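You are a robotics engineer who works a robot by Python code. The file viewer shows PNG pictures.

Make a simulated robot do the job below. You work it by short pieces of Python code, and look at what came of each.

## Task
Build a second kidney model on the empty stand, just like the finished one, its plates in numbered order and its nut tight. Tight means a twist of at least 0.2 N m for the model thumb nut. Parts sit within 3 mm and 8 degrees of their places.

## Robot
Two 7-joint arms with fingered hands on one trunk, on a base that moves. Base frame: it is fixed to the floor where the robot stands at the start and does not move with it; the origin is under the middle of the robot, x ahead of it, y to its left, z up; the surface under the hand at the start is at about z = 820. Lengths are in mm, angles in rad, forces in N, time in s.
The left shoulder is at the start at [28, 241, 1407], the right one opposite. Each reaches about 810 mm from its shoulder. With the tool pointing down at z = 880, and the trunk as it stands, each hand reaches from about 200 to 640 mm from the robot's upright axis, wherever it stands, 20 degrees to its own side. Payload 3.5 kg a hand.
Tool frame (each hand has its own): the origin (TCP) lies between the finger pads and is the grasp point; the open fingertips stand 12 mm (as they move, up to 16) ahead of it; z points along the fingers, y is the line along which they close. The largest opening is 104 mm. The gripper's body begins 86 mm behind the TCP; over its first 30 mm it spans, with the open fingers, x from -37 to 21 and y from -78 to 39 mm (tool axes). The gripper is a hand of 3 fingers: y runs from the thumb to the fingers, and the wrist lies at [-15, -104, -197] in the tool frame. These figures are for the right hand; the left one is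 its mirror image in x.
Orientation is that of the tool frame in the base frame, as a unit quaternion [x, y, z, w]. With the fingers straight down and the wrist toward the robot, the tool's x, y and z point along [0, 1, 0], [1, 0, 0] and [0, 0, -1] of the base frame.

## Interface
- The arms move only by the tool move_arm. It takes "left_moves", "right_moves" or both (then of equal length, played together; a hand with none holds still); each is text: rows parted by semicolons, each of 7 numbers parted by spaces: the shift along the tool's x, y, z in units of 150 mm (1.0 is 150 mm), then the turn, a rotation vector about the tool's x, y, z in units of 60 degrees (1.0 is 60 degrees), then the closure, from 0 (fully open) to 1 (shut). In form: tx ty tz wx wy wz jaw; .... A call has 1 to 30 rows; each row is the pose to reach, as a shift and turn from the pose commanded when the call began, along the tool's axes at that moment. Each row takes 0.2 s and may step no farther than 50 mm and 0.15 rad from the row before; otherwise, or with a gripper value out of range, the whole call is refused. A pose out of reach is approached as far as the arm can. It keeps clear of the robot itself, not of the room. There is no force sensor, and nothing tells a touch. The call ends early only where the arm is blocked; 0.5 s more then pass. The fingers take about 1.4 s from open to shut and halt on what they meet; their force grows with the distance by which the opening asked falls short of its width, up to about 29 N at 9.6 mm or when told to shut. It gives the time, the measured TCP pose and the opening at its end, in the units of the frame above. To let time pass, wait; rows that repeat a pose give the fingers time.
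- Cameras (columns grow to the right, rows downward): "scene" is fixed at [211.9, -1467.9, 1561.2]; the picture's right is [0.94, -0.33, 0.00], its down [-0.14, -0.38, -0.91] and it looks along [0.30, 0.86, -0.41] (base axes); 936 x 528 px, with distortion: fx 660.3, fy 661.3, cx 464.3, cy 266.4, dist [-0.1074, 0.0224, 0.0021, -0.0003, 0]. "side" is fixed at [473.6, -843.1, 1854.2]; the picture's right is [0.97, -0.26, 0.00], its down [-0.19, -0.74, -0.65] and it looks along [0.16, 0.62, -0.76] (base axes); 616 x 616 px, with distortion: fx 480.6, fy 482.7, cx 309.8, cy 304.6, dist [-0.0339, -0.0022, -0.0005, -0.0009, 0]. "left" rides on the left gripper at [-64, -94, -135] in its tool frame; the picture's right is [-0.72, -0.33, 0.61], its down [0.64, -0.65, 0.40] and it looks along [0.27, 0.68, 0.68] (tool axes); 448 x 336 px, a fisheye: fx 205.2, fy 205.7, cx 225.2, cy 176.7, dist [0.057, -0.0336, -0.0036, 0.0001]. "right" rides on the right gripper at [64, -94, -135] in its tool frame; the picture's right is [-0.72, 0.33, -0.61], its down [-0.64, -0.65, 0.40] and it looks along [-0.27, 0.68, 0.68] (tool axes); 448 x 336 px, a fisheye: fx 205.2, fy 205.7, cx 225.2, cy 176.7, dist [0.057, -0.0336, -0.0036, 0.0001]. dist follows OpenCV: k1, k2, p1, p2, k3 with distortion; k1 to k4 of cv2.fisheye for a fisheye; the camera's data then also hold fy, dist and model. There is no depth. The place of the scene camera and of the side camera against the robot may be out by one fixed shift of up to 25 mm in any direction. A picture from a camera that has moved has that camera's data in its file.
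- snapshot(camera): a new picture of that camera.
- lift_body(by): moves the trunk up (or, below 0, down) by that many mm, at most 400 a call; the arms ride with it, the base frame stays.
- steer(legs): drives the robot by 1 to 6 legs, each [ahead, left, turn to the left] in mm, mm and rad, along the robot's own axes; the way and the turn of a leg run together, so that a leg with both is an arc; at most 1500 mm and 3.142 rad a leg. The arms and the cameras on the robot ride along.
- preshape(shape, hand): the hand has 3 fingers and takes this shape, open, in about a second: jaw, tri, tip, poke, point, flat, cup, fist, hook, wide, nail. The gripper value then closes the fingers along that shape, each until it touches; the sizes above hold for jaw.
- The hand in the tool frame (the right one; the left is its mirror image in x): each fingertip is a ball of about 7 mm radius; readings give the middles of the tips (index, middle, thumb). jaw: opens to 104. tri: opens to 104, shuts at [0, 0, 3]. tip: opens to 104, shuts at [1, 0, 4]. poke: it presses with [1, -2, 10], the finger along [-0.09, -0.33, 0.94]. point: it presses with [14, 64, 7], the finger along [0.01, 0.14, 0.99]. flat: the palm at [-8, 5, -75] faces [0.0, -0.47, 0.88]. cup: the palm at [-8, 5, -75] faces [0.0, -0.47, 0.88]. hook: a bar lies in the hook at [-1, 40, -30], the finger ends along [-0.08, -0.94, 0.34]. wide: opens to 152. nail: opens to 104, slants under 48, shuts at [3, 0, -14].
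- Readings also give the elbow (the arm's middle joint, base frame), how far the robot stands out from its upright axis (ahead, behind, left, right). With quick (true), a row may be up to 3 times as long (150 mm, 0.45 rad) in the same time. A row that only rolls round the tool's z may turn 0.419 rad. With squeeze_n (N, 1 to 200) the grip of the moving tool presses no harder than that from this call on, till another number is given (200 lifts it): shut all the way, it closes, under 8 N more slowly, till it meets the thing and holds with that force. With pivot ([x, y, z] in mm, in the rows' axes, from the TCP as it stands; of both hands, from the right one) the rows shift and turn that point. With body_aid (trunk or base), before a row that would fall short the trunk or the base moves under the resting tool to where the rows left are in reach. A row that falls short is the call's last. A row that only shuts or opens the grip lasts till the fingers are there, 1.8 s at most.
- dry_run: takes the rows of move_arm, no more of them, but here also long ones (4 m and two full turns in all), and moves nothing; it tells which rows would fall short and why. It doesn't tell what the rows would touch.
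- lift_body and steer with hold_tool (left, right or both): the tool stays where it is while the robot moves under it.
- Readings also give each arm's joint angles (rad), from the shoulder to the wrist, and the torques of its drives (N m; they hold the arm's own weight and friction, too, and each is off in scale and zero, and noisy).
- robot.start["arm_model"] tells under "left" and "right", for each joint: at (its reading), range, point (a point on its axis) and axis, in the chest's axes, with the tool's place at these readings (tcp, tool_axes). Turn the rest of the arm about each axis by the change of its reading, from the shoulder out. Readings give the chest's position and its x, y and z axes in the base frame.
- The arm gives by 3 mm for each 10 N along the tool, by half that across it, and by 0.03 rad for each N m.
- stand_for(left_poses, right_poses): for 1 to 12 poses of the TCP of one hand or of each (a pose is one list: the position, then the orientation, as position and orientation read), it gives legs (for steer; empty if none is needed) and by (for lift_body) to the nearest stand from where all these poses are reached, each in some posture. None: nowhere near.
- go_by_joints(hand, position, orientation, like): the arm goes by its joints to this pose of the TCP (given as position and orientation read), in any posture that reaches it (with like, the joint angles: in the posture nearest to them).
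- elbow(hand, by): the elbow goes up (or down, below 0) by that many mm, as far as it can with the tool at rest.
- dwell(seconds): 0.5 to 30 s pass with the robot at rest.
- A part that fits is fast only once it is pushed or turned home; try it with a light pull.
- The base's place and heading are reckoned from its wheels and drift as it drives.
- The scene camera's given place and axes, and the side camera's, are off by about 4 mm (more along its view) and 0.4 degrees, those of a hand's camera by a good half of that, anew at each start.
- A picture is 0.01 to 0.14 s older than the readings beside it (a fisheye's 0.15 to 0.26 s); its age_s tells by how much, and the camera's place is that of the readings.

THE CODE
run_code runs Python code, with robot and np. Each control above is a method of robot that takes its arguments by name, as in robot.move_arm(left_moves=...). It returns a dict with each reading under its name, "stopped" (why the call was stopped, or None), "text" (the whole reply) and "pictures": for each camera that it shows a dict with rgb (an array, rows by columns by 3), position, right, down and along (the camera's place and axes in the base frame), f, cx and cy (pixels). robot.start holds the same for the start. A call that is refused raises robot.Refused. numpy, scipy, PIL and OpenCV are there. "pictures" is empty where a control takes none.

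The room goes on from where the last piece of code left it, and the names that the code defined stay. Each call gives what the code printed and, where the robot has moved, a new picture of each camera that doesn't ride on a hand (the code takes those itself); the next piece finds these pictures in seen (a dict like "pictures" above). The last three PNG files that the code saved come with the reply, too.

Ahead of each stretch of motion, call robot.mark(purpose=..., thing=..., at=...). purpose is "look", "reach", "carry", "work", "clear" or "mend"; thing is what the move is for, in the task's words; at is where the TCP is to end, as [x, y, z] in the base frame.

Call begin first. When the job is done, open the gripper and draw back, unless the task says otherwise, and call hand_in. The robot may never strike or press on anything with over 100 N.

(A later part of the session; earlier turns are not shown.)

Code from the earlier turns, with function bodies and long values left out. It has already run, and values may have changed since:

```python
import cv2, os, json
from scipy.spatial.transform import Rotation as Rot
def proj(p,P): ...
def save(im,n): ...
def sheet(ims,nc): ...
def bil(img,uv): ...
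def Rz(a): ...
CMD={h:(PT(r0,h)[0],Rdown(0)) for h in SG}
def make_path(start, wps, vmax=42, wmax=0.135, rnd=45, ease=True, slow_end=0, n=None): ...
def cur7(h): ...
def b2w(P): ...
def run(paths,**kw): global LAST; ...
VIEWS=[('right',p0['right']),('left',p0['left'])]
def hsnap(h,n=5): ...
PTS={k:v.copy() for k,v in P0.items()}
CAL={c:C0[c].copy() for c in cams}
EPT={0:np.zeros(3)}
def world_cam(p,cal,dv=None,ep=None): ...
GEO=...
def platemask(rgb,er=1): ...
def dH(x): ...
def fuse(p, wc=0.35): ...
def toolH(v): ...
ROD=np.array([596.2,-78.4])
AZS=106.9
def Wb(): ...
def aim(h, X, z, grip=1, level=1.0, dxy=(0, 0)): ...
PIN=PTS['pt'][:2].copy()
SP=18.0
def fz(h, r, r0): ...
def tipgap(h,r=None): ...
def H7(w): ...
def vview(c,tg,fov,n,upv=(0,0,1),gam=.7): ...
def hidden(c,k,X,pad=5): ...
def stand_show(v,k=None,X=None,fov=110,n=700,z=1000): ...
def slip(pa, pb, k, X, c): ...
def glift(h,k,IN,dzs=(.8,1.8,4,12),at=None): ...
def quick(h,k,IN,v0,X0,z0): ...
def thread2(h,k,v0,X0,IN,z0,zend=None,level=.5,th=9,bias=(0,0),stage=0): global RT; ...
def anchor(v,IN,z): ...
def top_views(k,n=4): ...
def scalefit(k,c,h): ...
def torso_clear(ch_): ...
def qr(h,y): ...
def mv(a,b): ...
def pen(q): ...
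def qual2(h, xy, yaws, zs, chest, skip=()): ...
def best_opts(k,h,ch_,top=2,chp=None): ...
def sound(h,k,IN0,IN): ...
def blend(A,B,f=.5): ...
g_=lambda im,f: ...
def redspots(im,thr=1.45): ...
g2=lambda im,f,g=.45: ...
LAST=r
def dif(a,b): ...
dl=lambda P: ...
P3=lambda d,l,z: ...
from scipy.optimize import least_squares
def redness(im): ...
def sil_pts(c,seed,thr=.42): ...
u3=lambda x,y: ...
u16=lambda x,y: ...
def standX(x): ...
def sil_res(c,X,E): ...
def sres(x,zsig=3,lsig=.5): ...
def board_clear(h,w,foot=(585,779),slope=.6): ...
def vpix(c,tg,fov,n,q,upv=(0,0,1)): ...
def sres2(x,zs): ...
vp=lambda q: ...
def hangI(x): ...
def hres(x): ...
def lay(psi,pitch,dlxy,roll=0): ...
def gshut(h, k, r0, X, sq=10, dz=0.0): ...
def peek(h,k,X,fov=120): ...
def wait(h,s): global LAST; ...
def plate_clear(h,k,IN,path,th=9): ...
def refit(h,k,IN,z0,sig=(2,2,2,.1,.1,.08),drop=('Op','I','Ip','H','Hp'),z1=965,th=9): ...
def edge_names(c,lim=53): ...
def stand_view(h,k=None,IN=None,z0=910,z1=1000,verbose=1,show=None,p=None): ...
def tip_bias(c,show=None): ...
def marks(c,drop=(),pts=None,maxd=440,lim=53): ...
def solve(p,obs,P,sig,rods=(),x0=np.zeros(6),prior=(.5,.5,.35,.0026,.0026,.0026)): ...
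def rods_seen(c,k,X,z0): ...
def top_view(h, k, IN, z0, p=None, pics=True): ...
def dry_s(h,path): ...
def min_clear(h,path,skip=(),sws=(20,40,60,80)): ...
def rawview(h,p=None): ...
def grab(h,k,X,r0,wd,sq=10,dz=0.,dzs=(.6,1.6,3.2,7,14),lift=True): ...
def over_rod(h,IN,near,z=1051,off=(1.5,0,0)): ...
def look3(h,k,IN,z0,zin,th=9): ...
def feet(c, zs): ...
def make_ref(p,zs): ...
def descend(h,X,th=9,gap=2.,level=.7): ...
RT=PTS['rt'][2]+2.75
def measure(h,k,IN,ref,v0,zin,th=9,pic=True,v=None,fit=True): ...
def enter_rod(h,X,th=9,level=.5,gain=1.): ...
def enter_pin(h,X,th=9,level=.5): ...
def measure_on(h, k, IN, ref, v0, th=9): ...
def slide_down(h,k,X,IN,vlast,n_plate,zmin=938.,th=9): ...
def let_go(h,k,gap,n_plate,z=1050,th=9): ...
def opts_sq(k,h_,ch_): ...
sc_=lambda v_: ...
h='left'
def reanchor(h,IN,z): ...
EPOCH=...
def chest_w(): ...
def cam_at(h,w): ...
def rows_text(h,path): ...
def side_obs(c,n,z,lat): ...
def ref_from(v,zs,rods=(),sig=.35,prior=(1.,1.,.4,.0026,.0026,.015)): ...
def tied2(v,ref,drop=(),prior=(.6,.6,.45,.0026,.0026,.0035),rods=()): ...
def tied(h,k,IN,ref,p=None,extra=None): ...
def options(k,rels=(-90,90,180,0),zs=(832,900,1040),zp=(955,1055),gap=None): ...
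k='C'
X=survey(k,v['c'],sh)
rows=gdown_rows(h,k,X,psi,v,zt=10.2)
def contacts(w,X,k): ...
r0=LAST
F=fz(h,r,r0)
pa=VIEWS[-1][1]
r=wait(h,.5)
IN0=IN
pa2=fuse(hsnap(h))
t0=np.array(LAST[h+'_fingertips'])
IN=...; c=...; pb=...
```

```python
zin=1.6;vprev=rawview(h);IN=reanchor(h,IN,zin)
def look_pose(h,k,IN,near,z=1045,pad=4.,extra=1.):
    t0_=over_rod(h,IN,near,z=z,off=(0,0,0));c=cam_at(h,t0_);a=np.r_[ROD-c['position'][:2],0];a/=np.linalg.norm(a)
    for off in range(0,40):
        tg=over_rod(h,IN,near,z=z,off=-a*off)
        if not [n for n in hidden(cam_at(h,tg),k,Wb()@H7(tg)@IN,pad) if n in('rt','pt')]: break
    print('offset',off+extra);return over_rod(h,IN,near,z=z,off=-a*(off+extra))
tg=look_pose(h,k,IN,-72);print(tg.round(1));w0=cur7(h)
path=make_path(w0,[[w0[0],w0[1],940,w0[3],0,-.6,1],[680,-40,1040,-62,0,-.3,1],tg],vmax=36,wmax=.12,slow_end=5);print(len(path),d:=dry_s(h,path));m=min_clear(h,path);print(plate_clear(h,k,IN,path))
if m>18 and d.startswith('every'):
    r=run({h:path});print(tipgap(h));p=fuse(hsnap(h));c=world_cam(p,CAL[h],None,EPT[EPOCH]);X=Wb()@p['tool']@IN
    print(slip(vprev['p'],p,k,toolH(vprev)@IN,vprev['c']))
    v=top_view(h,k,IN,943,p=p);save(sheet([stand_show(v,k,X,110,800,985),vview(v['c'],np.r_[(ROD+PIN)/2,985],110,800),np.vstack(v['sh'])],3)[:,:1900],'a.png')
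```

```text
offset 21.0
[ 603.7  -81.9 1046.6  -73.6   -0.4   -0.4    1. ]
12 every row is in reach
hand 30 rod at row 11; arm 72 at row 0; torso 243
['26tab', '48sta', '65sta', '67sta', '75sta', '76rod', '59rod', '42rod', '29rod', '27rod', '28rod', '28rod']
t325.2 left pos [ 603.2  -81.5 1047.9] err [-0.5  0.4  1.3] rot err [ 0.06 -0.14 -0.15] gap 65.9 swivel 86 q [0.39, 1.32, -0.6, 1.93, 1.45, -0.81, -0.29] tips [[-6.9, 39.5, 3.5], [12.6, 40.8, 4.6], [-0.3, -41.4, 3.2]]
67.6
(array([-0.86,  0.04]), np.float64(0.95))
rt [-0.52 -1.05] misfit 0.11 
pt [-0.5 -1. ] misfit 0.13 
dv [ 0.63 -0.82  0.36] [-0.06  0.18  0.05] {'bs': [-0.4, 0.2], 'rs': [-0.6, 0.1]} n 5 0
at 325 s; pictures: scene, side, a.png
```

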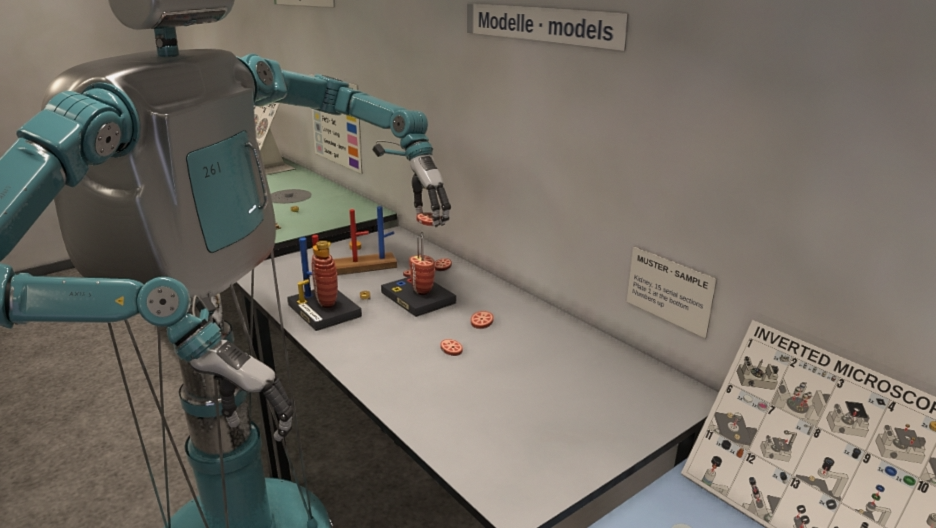

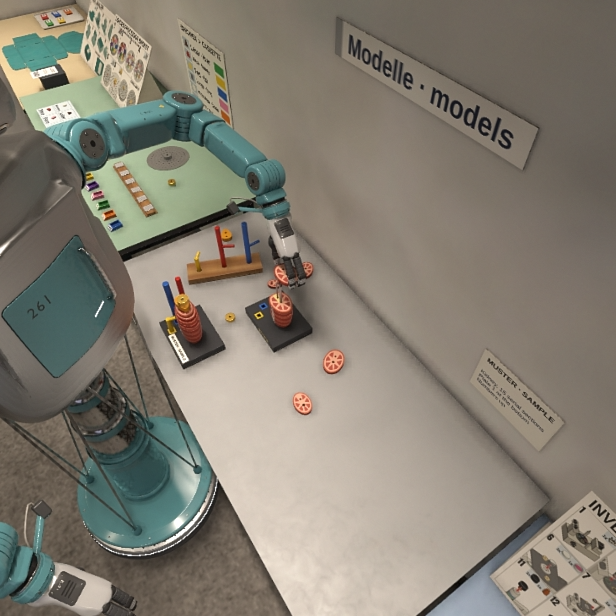

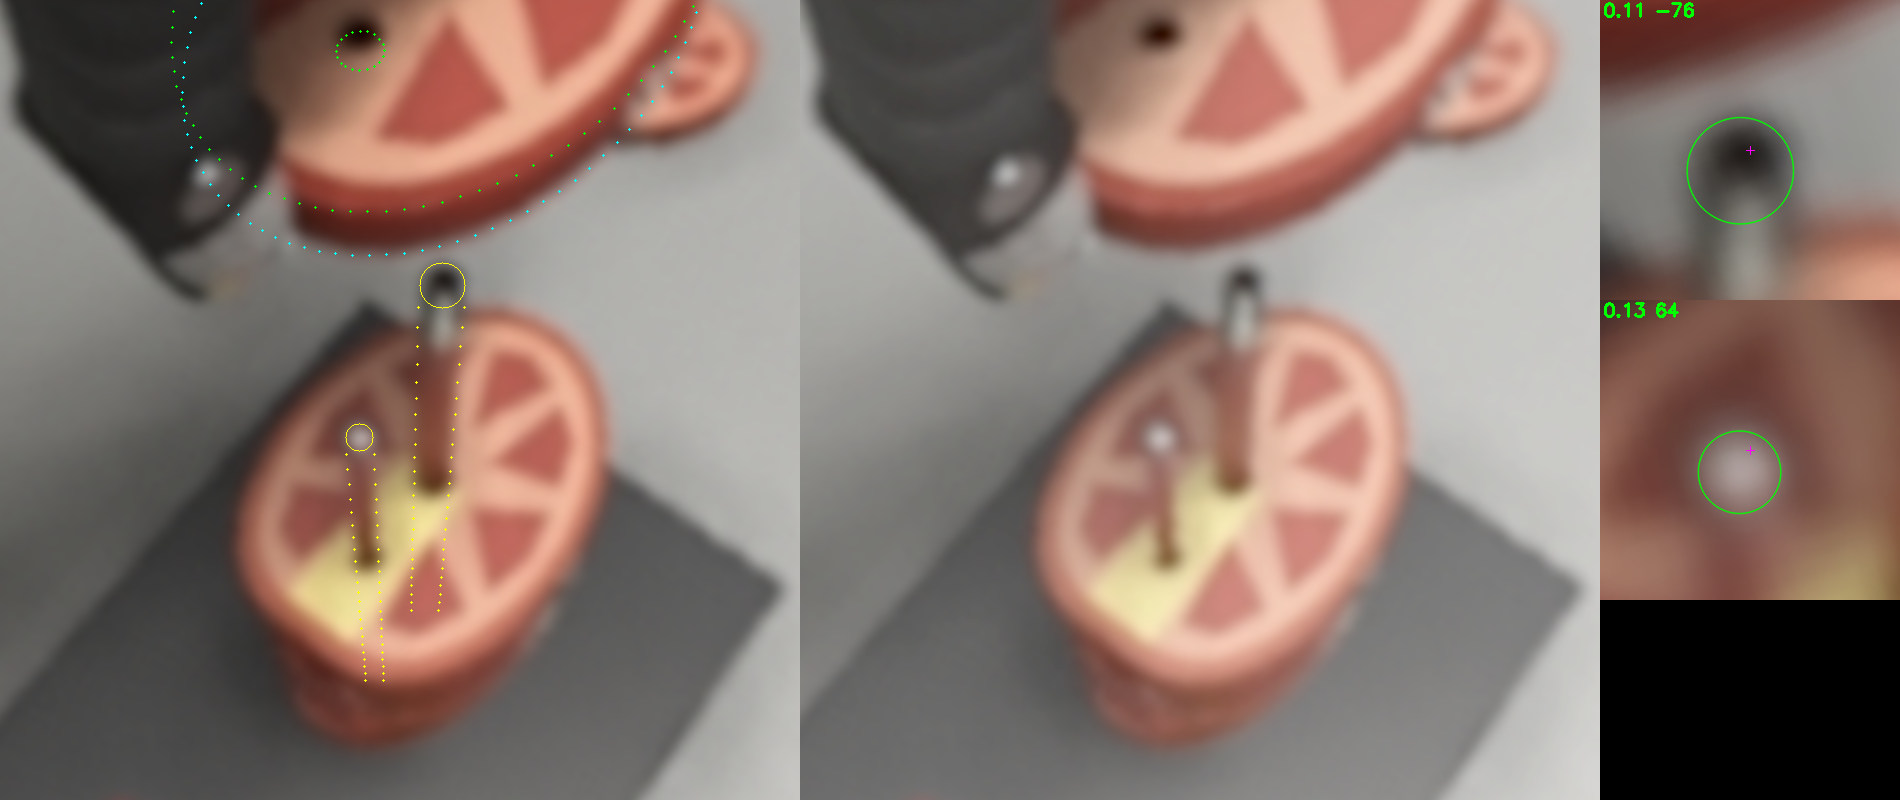

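```python
REF=ref_from(v,934.5,prior=(.8,.8,.4,.0026,.0026,.005))
v,X,IN,s=measure(h,k,IN,REF,vprev,zin,v=REF,pic=False)
r=descend(h,X,gap=2.5);v1=v
v,X,IN,s=measure(h,k,IN,REF,v1,zin)
```

```text
dv [ 0.9  -0.88  0.33] [-0.02  0.22  0.24] {} n 5 0
feet [-0.03 -0.15] [ 0.81 -0.67]
in hand [2.69 2.14 1.6 ] fit z -0.0 tilt [-0.6  1.6]
slip (array([-0.86,  0.04]), np.float64(0.95)) hole - rod [ 17.39 -13.78  29.55] pin hole - pin [ 17.48 -13.8   46.62] turn [ 1.2  0.3 -0.3] tool-cmd [ 0.3 -0.4  1.2]
t326.6 left pos [ 586.   -67.6 1020.1] err [-0.2  0.5  0.6] rot err [-0.01 -0.05 -0.31] gap 66.8 swivel 93 q [0.27, 1.38, -0.62, 1.96, 1.45, -0.65, -0.32] tips [[-6.0, 39.5, 4.8], [12.6, 40.8, 4.6], [-1.8, -41.5, 2.4]]
dv [0.49 0.21 0.09] [ 0.07 -0.07 -0.11] {'rf': [-0.8, 0.1]} n 5 0
in hand [2.07 1.97 1.6 ] fit z -0.1 tilt [-0.8  1.6]
slip (array([ 0.76, -0.29]), np.float64(0.98)) hole - rod [-0.78  0.82  1.98] pin hole - pin [-0.91  0.73 18.74] turn [ 0.4 -0.4  0.5] tool-cmd [0.2 0.4 0.7]
at 327 s; pictures: scene, side, a.png
```

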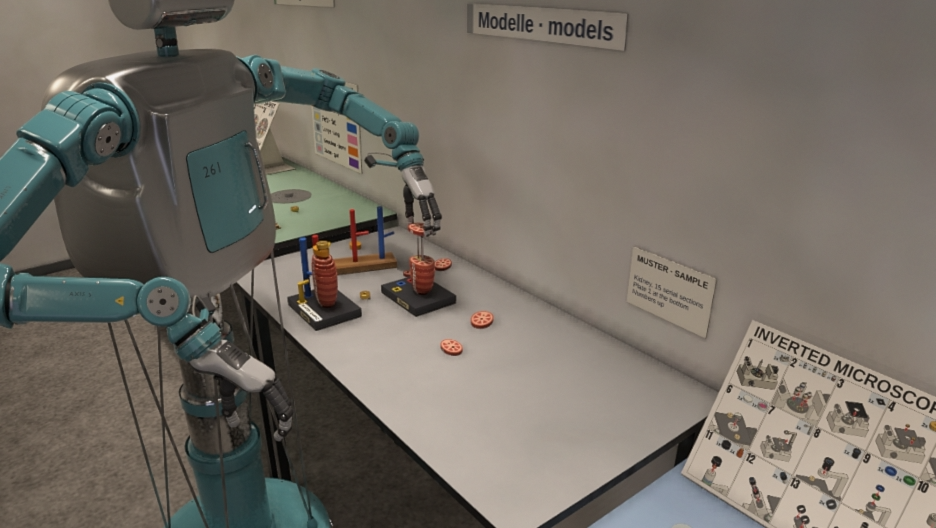

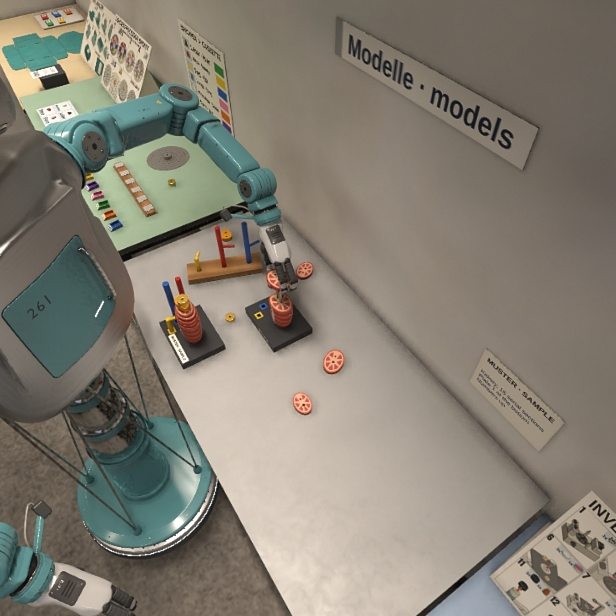

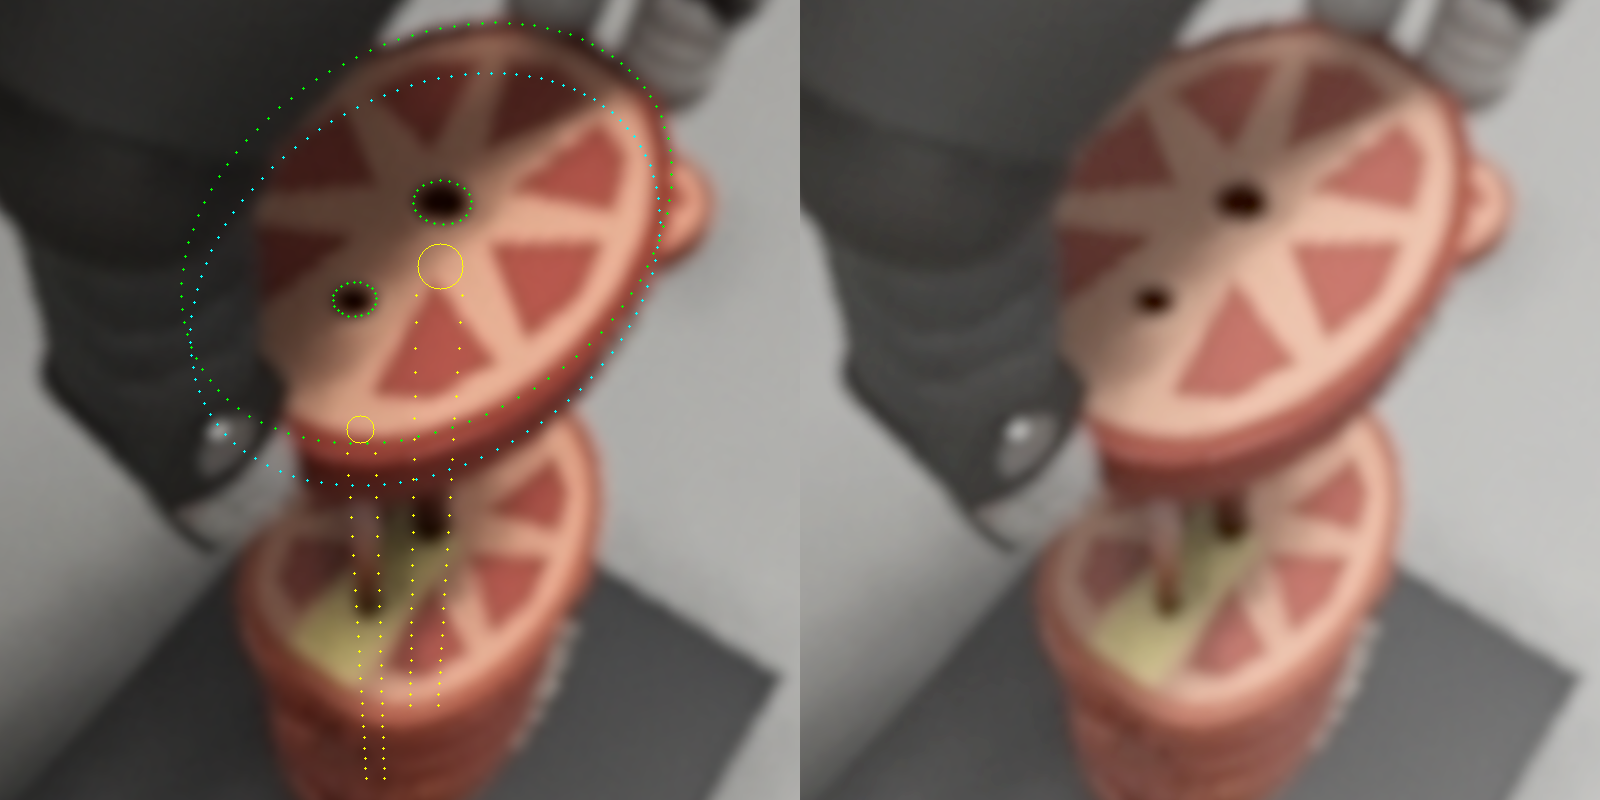

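```python
def relpose(h,k,pa,INa,pb,sig=(2,2,2,.06,.06,.06),show=None,skip_holes=False):
    # pose of the held part in picture b from its pose in picture a (same hand), by colour ratio
    ca=world_cam(pa,CAL[h],None,EPT[EPOCH]);cb=world_cam(pb,CAL[h],None,EPT[EPOCH]);Ta=Wb()@pa['tool'];Tb=Wb()@pb['tool']
    a,b,cc,nd=GEO[k];U,V=np.meshgrid(np.arange(-45,45,.7),np.arange(-30,30,.7));m=((U-cc)/(a/2-2.2-nd*.3))**2+(V/(b/2-2.2))**2<1
    if skip_holes: m&=(np.hypot(U,V)>6)&~((np.abs(U+3)<14)&False)&(np.hypot(U-SP,V)>5)
    P=np.c_[U[m],V[m],0*U[m],0*U[m]+1];f=lambda p:cv2.GaussianBlur((lambda I:np.log(I[...,1]+8)-np.log(I[...,0]+8))(p['rgb'].astype(np.float32)),(0,0),.6)
    fa,fb=f(pa),f(pb);ua=proj(ca,(P@(Ta@INa).T)[:,:3]);ok=(bil(platemask(pa['rgb'].astype(np.float32),3).astype(np.float32),ua)>.99)&(bil(platemask(pb['rgb'].astype(np.float32),3).astype(np.float32),ua)>.99);P=P[ok];ya=bil(fa,ua[ok]);sig=np.array(sig)
    B=np.c_[np.ones(len(P)),P[:,0]/30,P[:,1]/30,(P[:,0]/30)**2,(P[:,1]/30)**2,P[:,0]*P[:,1]/900];A=np.c_[B,B[:,:3]*ya[:,None]]
    def res(x):
        yb=bil(fb,proj(cb,(P@(Tb@INa@dH(x)).T)[:,:3]));e=yb-A@np.linalg.lstsq(A,yb,rcond=None)[0];return np.r_[e/.06,x/sig]
    sc=np.array([1,1,1,.03,.03,.03]);o=least_squares(res,np.zeros(6),x_scale=sc,loss='soft_l1',jac=lambda x:np.stack([(res(x+e*.05)-res(x-e*.05))/(.1*e.sum()) for e in np.diag(sc)],1))
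    J=INa@dH(o.x);sd=np.sqrt(np.diag(np.linalg.inv(o.jac.T@o.jac)));print('rel: in hand',J[:3,3].round(2),'tilt',np.degrees(J[:2,2]).round(1),'sd',sd[:3].round(2),'rms %.3f'%(o.fun[:-6].std()*.06),len(P));return J
print(IN0[:3,3],np.degrees(IN0[:2,2]))
for q in(pb,REF['p'],v['p']): J=relpose(h,k,pa2,IN0,q)
print((toolH(v)@J@[0,0,-9,1])[:3]-[*ROD,RT])
```

```text
[2.016 1.831 1.497] [-0.   0.6]
rel: in hand [1.99 1.81 1.53] tilt [-0.2  0.6] sd [0.05 0.04 0.07] rms 0.006 4011
rel: in hand [2.58 2.17 1.27] tilt [-0.3  0.9] sd [0.06 0.04 0.08] rms 0.017 3981
rel: in hand [2.01 2.11 1.46] tilt [-0.1  0.7] sd [0.06 0.04 0.08] rms 0.019 3826
[-0.868  0.506  2.124]
at 327 s; pictures: none, as the robot has not moved
```

```python
def meas(h,k,IN,ref,base,th=9,on=False,v=None,pic=True,fov=110):
    v=v or tied(h,k,IN,ref);T=toolH(v);IN=relpose(h,k,base[0],base[1],v['p'],skip_holes=on);X=T@IN
    rv=np.degrees(Rot.from_matrix(X[:3,:3]@Rz(np.radians(AZS)).T).as_rotvec())
    print('hole - rod',((X@[0,0,-th,1])[:3]-[*ROD,RT]).round(2),'pin hole - pin',((X@[SP,0,-th,1])[:3]-PTS['pt']-[0,0,2]).round(2),'turn',rv.round(1),'tool-cmd',(T[:3,3]-b2w(CMD[h][0])).round(1))
    if pic: save(sheet([stand_show(v,k,X,fov,800,985),vview(v['c'],np.r_[(ROD+PIN)/2,985],fov,800)],2),'a.png')
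    return v,X,IN
BASE=(pa2,IN0);v,X,IN=meas(h,k,IN,REF,BASE,v=v,pic=False)
F=enter_rod(h,X,gain=.85);v,X,IN=meas(h,k,IN,REF,BASE,on=True)
```

```text
rel: in hand [2.01 2.11 1.46] tilt [-0.1  0.7] sd [0.06 0.04 0.08] rms 0.019 3826
hole - rod [-0.87  0.51  2.12] pin hole - pin [-0.99  0.42 18.6 ] turn [-0.7  0.1  0.5] tool-cmd [0.2 0.4 0.7]
t327.9 left pos [ 586.9  -67.8 1013.9] err [-0.   0.8  0.7] rot err [ 0.03 -0.2   0.15] gap 67.5 swivel 93 q [0.28, 1.36, -0.63, 1.95, 1.42, -0.66, -0.3] tips [[-6.0, 39.5, 4.8], [11.1, 40.0, 4.6], [0.4, -41.3, 3.7]]
force [ 0.  -0.  -0.2]
dv [ 0.8  -0.78  0.49] [ 0.03 -0.05 -0.07] {'pf': [0.6, 0.2]} n 4 0
rel: in hand [2.47 2.05 1.71] tilt [0.7 0.7] sd [0.06 0.04 0.08] rms 0.016 3516
hole - rod [ 0.33 -0.42 -4.12] pin hole - pin [ 0.52 -0.4  12.47] turn [-0.5  0.8 -0.6] tool-cmd [ 0.3 -0.2  1. ]
at 328 s; pictures: scene, side, a.png
```

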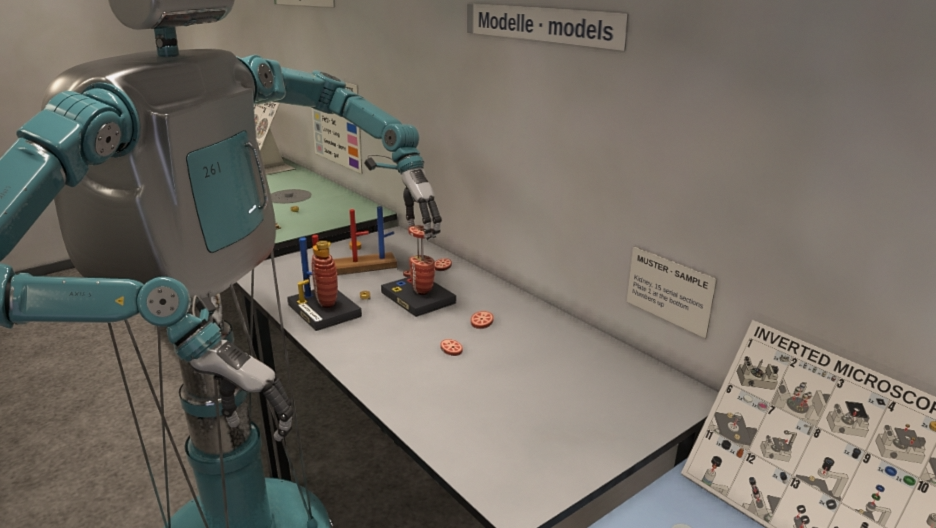

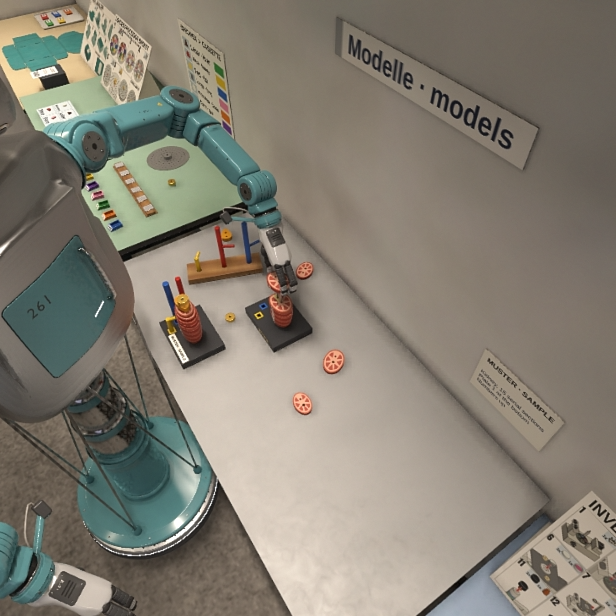

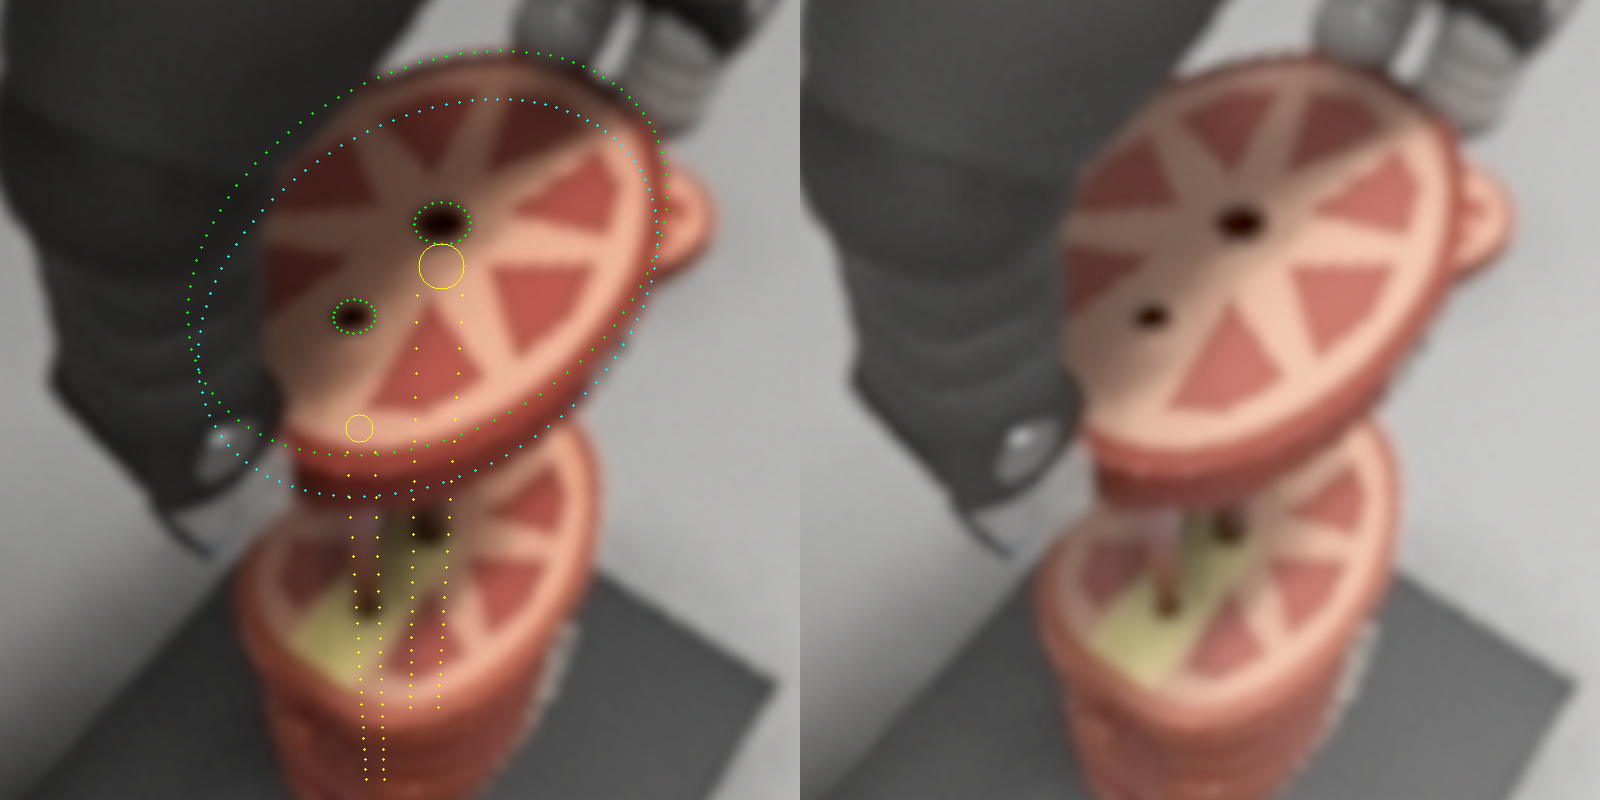

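```python
F=enter_pin(h,X);v,X,IN=meas(h,k,IN,REF,BASE,on=True)
```

```text
t329.3 left pos [ 588.   -69.5 1001.7] err [ 1.4 -1.   5.6] rot err [-0.3  -0.17 -0.2 ] gap 65.5 swivel 92 q [0.26, 1.34, -0.64, 1.93, 1.39, -0.64, -0.3] tips [[-6.0, 38.1, 4.6], [11.1, 40.0, 4.6], [0.4, -41.3, 3.7]]
force [-0.6 -1.1  7.8]
dv [-0.03 -1.05  0.42] [ 0.02  0.04 -0.03] {} n 4 0
rel: in hand [2.22 1.86 0.17] tilt [-0.4  0.7] sd [0.06 0.04 0.08] rms 0.019 3575
hole - rod [  0.41  -1.31 -16.49] pin hole - pin [ 0.35 -1.38  0.08] turn [-0.2 -0.6  0.2] tool-cmd [ 0.8 -1.5  4.2]
at 329 s; pictures: scene, side, a.png
```

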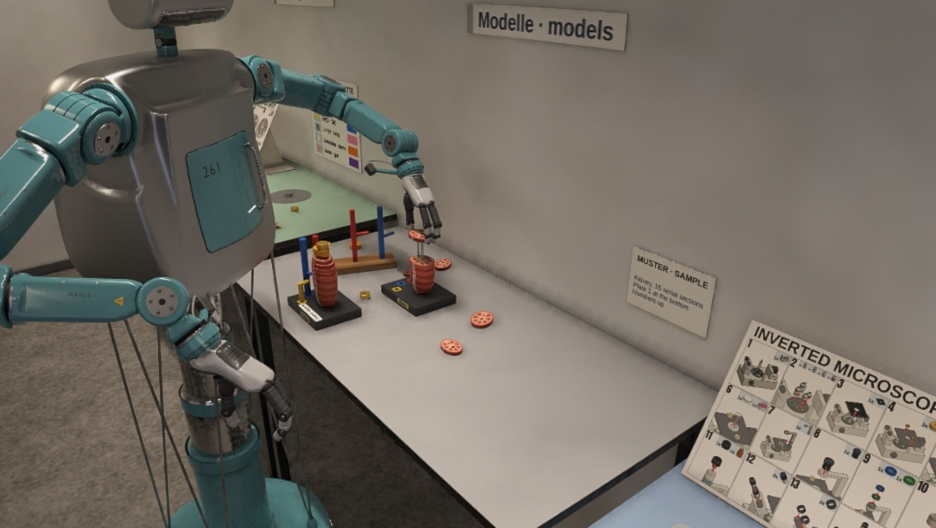

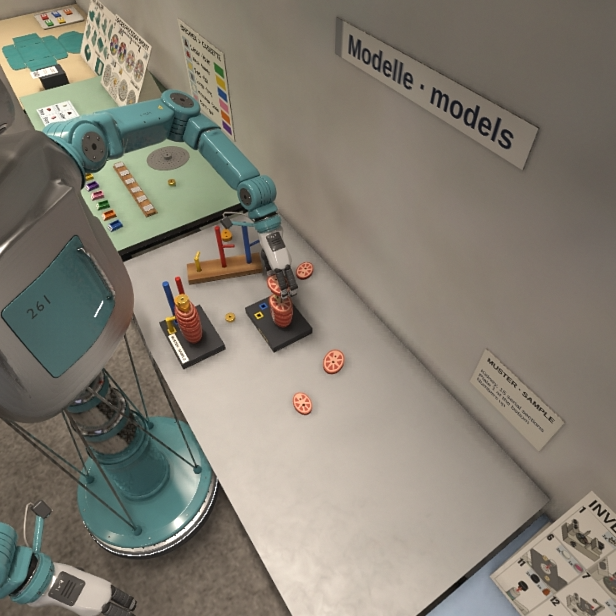

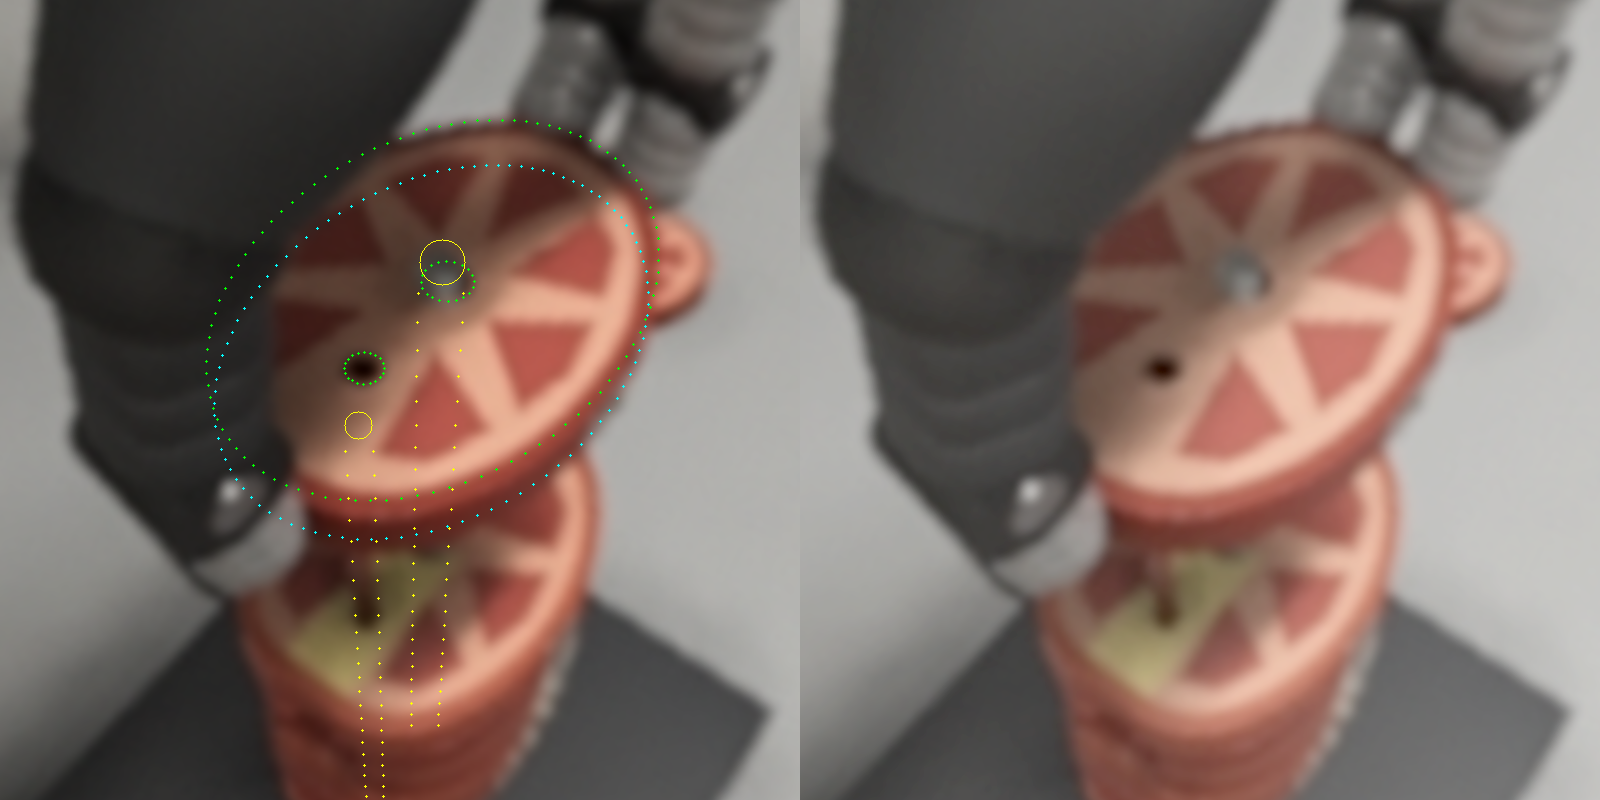

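```python
robot.mark(purpose='mend',thing='plate 11',at=[float(x) for x in cur7(h)[:2]]+[1002.5])
r0=LAST;w=cur7(h);w[:3]+=[0,.5,6.];r=run({h:np.array([cur7(h)*.45+w*.55,w])});print(fz(h,r,r0));v,X,IN=meas(h,k,IN,REF,BASE,on=True,fov=60)
```

```text
t330.0 left pos [ 585.8  -70.1 1000.5] err [-0.8 -2.1 -1.6] rot err [-0.07 -0.14 -0.22] gap 65.5 swivel 92 q [0.26, 1.34, -0.64, 1.93, 1.4, -0.64, -0.3] tips [[-6.0, 38.1, 4.6], [11.1, 40.0, 4.6], [0.4, -41.3, 3.7]]
[ 0.   1.4 -6.8]
dv [ 0.27 -0.76  0.23] [-0.01 -0.05 -0.08] {} n 4 0
rel: in hand [2.32 2.04 0.13] tilt [-0.5  1.1] sd [0.06 0.04 0.08] rms 0.019 3588
hole - rod [ -0.34  -1.11 -14.95] pin hole - pin [-0.4  -1.18  1.76] turn [ 0.3 -0.6  0.2] tool-cmd [-0.1 -1.7 -0.3]
at 330 s; pictures: scene, side, a.png
```

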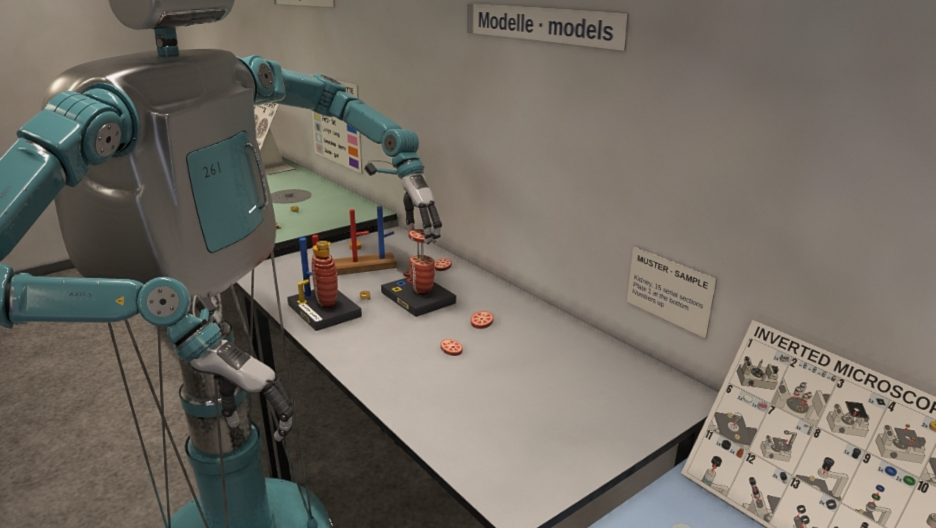

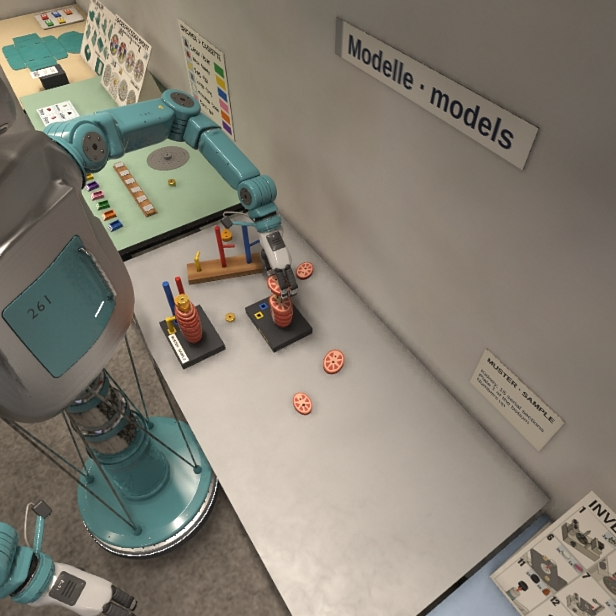

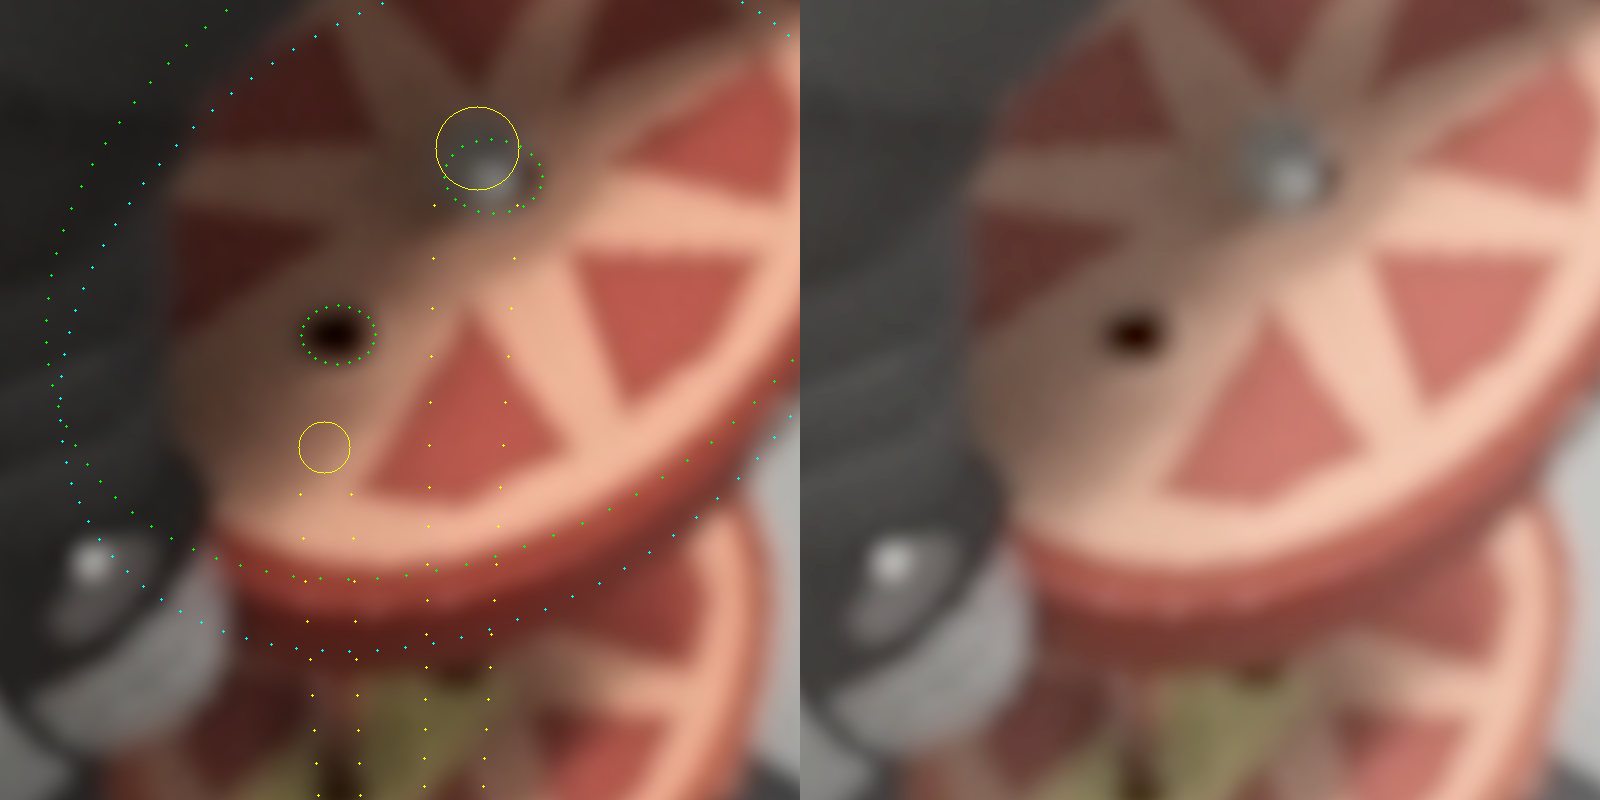

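```python
w=aim(h,X,X[2,3],level=.6);print((w-cur7(h)).round(2));r0=LAST;r=run({h:np.array([w,w])});print(fz(h,r,r0));v,X,IN=meas(h,k,IN,REF,BASE,on=True,fov=60)
```

```text
[ 0.43  1.18  0.01 -0.24 -0.39 -0.09  0.  ]
t330.4 left pos [ 586.7  -69.  1002.4] err [-0.3 -2.2  0.3] rot err [ 0.13 -0.49  0.03] gap 65.5 swivel 93 q [0.26, 1.34, -0.64, 1.93, 1.4, -0.64, -0.31] tips [[-6.0, 38.1, 4.6], [11.1, 40.0, 4.6], [0.4, -41.3, 3.7]]
[ 0.4 -1.5 -1.1]
dv [ 0.31 -0.4   0.24] [ 0.02  0.   -0.05] {} n 4 0
rel: in hand [2.36 2.01 0.36] tilt [-0.1  1.1] sd [0.06 0.04 0.08] rms 0.021 3585
hole - rod [  0.19   0.63 -14.51] pin hole - pin [0.13 0.57 2.22] turn [ 0.2 -0.1  0.3] tool-cmd [ 0.  -1.2  0.4]
at 330 s; pictures: scene, side, a.png
```

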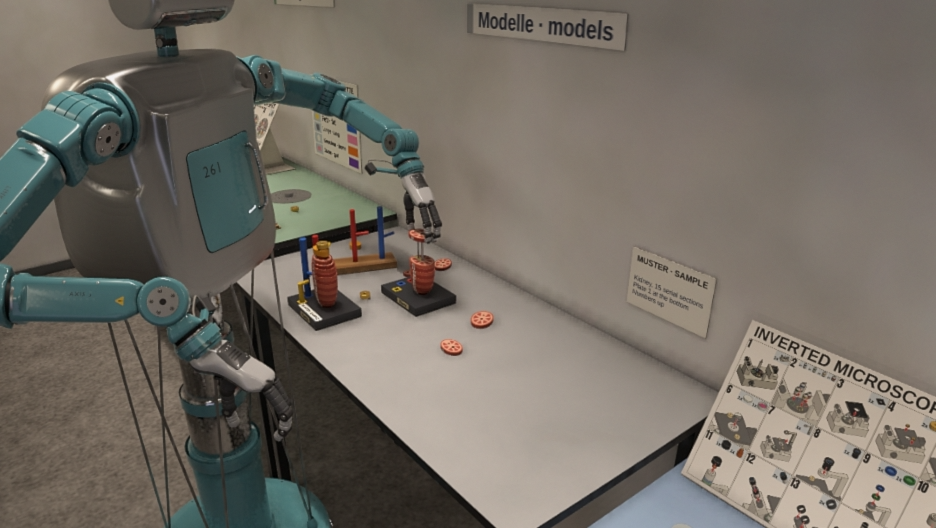

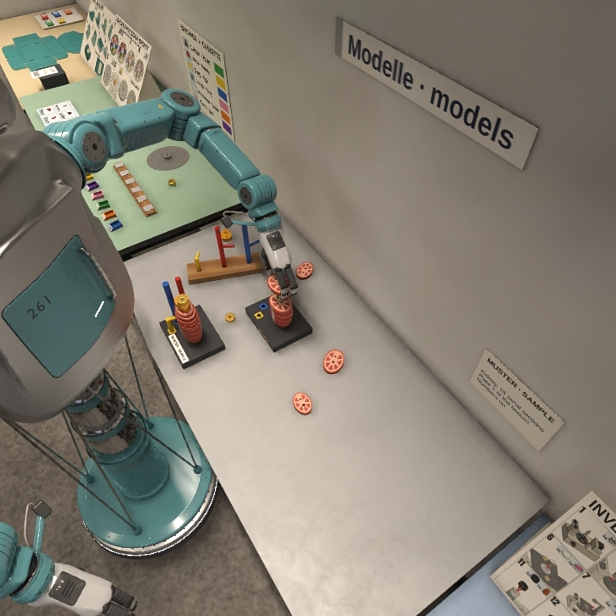

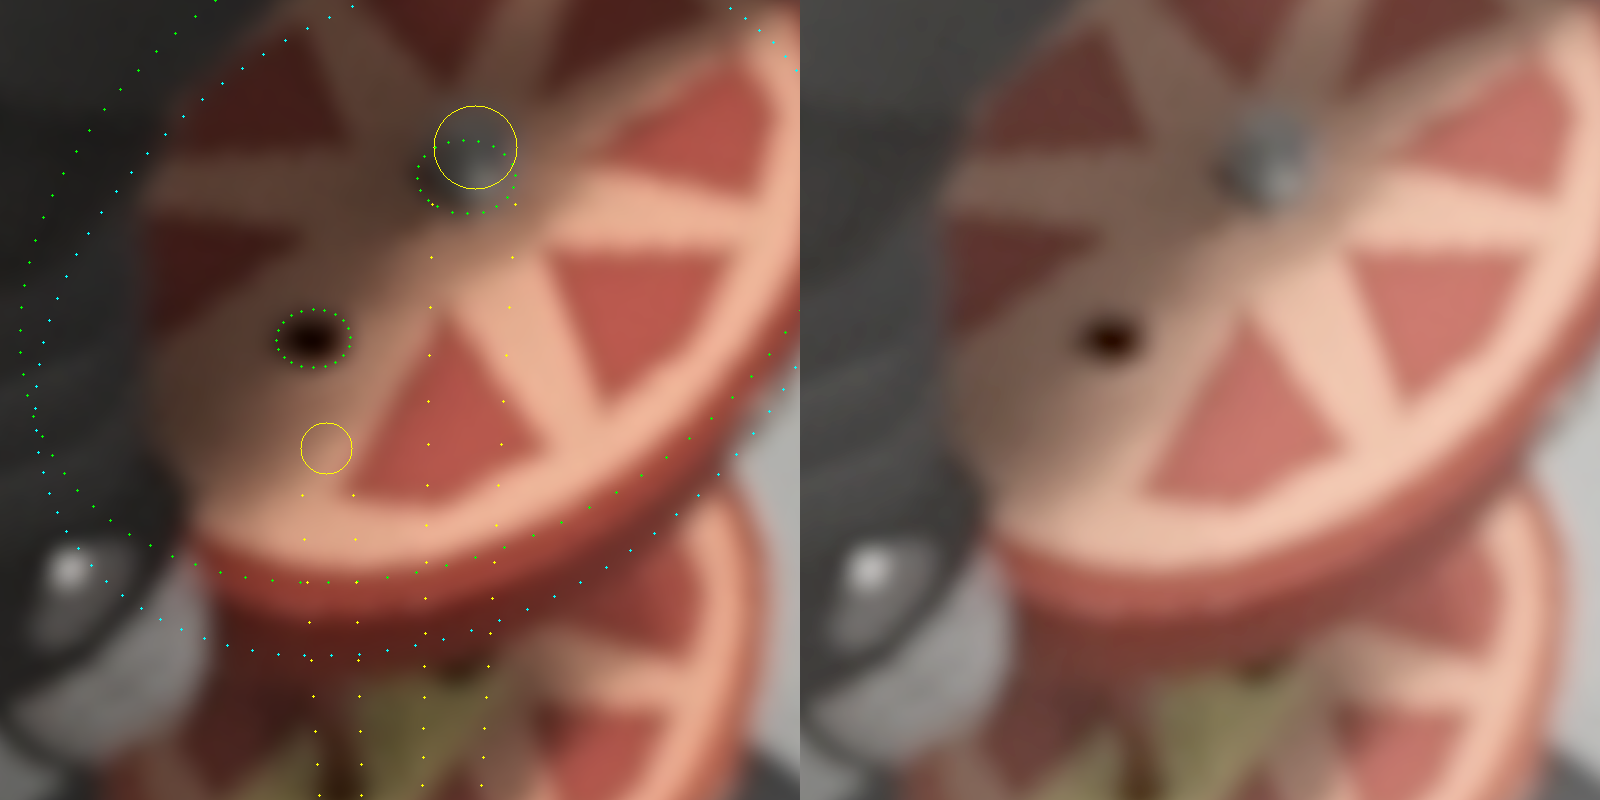

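```python
robot.mark(purpose='carry',thing='plate 11',at=[float(x) for x in cur7(h)[:2]]+[946.])
w=cur7(h);w[:2]+=[-.15,-.6];r0=LAST;r=run({h:np.array([w+np.r_[0,0,d,0,0,0,0] for d in(-.6,-1.8,-3.2,-4.6)])});F=fz(h,r,r0);print(F);v,X,IN=meas(h,k,IN,REF,BASE,on=True,fov=60)
```

```text
t331.5 left pos [587.6 -68.5 998.2] err [ 0.7 -1.1  0.7] rot err [ 0.13 -0.49  0.03] gap 65.5 swivel 93 q [0.26, 1.34, -0.64, 1.92, 1.4, -0.63, -0.32] tips [[-6.4, 39.9, 3.7], [11.1, 40.0, 4.6], [0.4, -41.3, 3.7]]
[-0.1 -0.5  2.2]
dv [ 0.29 -0.36  0.37] [ 0.13 -0.01 -0.09] {} n 4 0
rel: in hand [2.33 2.12 0.2 ] tilt [0.2 1. ] sd [0.06 0.04 0.08] rms 0.030 3605
hole - rod [  0.37   0.31 -18.06] pin hole - pin [ 0.32  0.25 -1.33] turn [0.1 0.2 0.2] tool-cmd [ 0.4 -0.8  1.3]
at 332 s; pictures: scene, side, a.png
```

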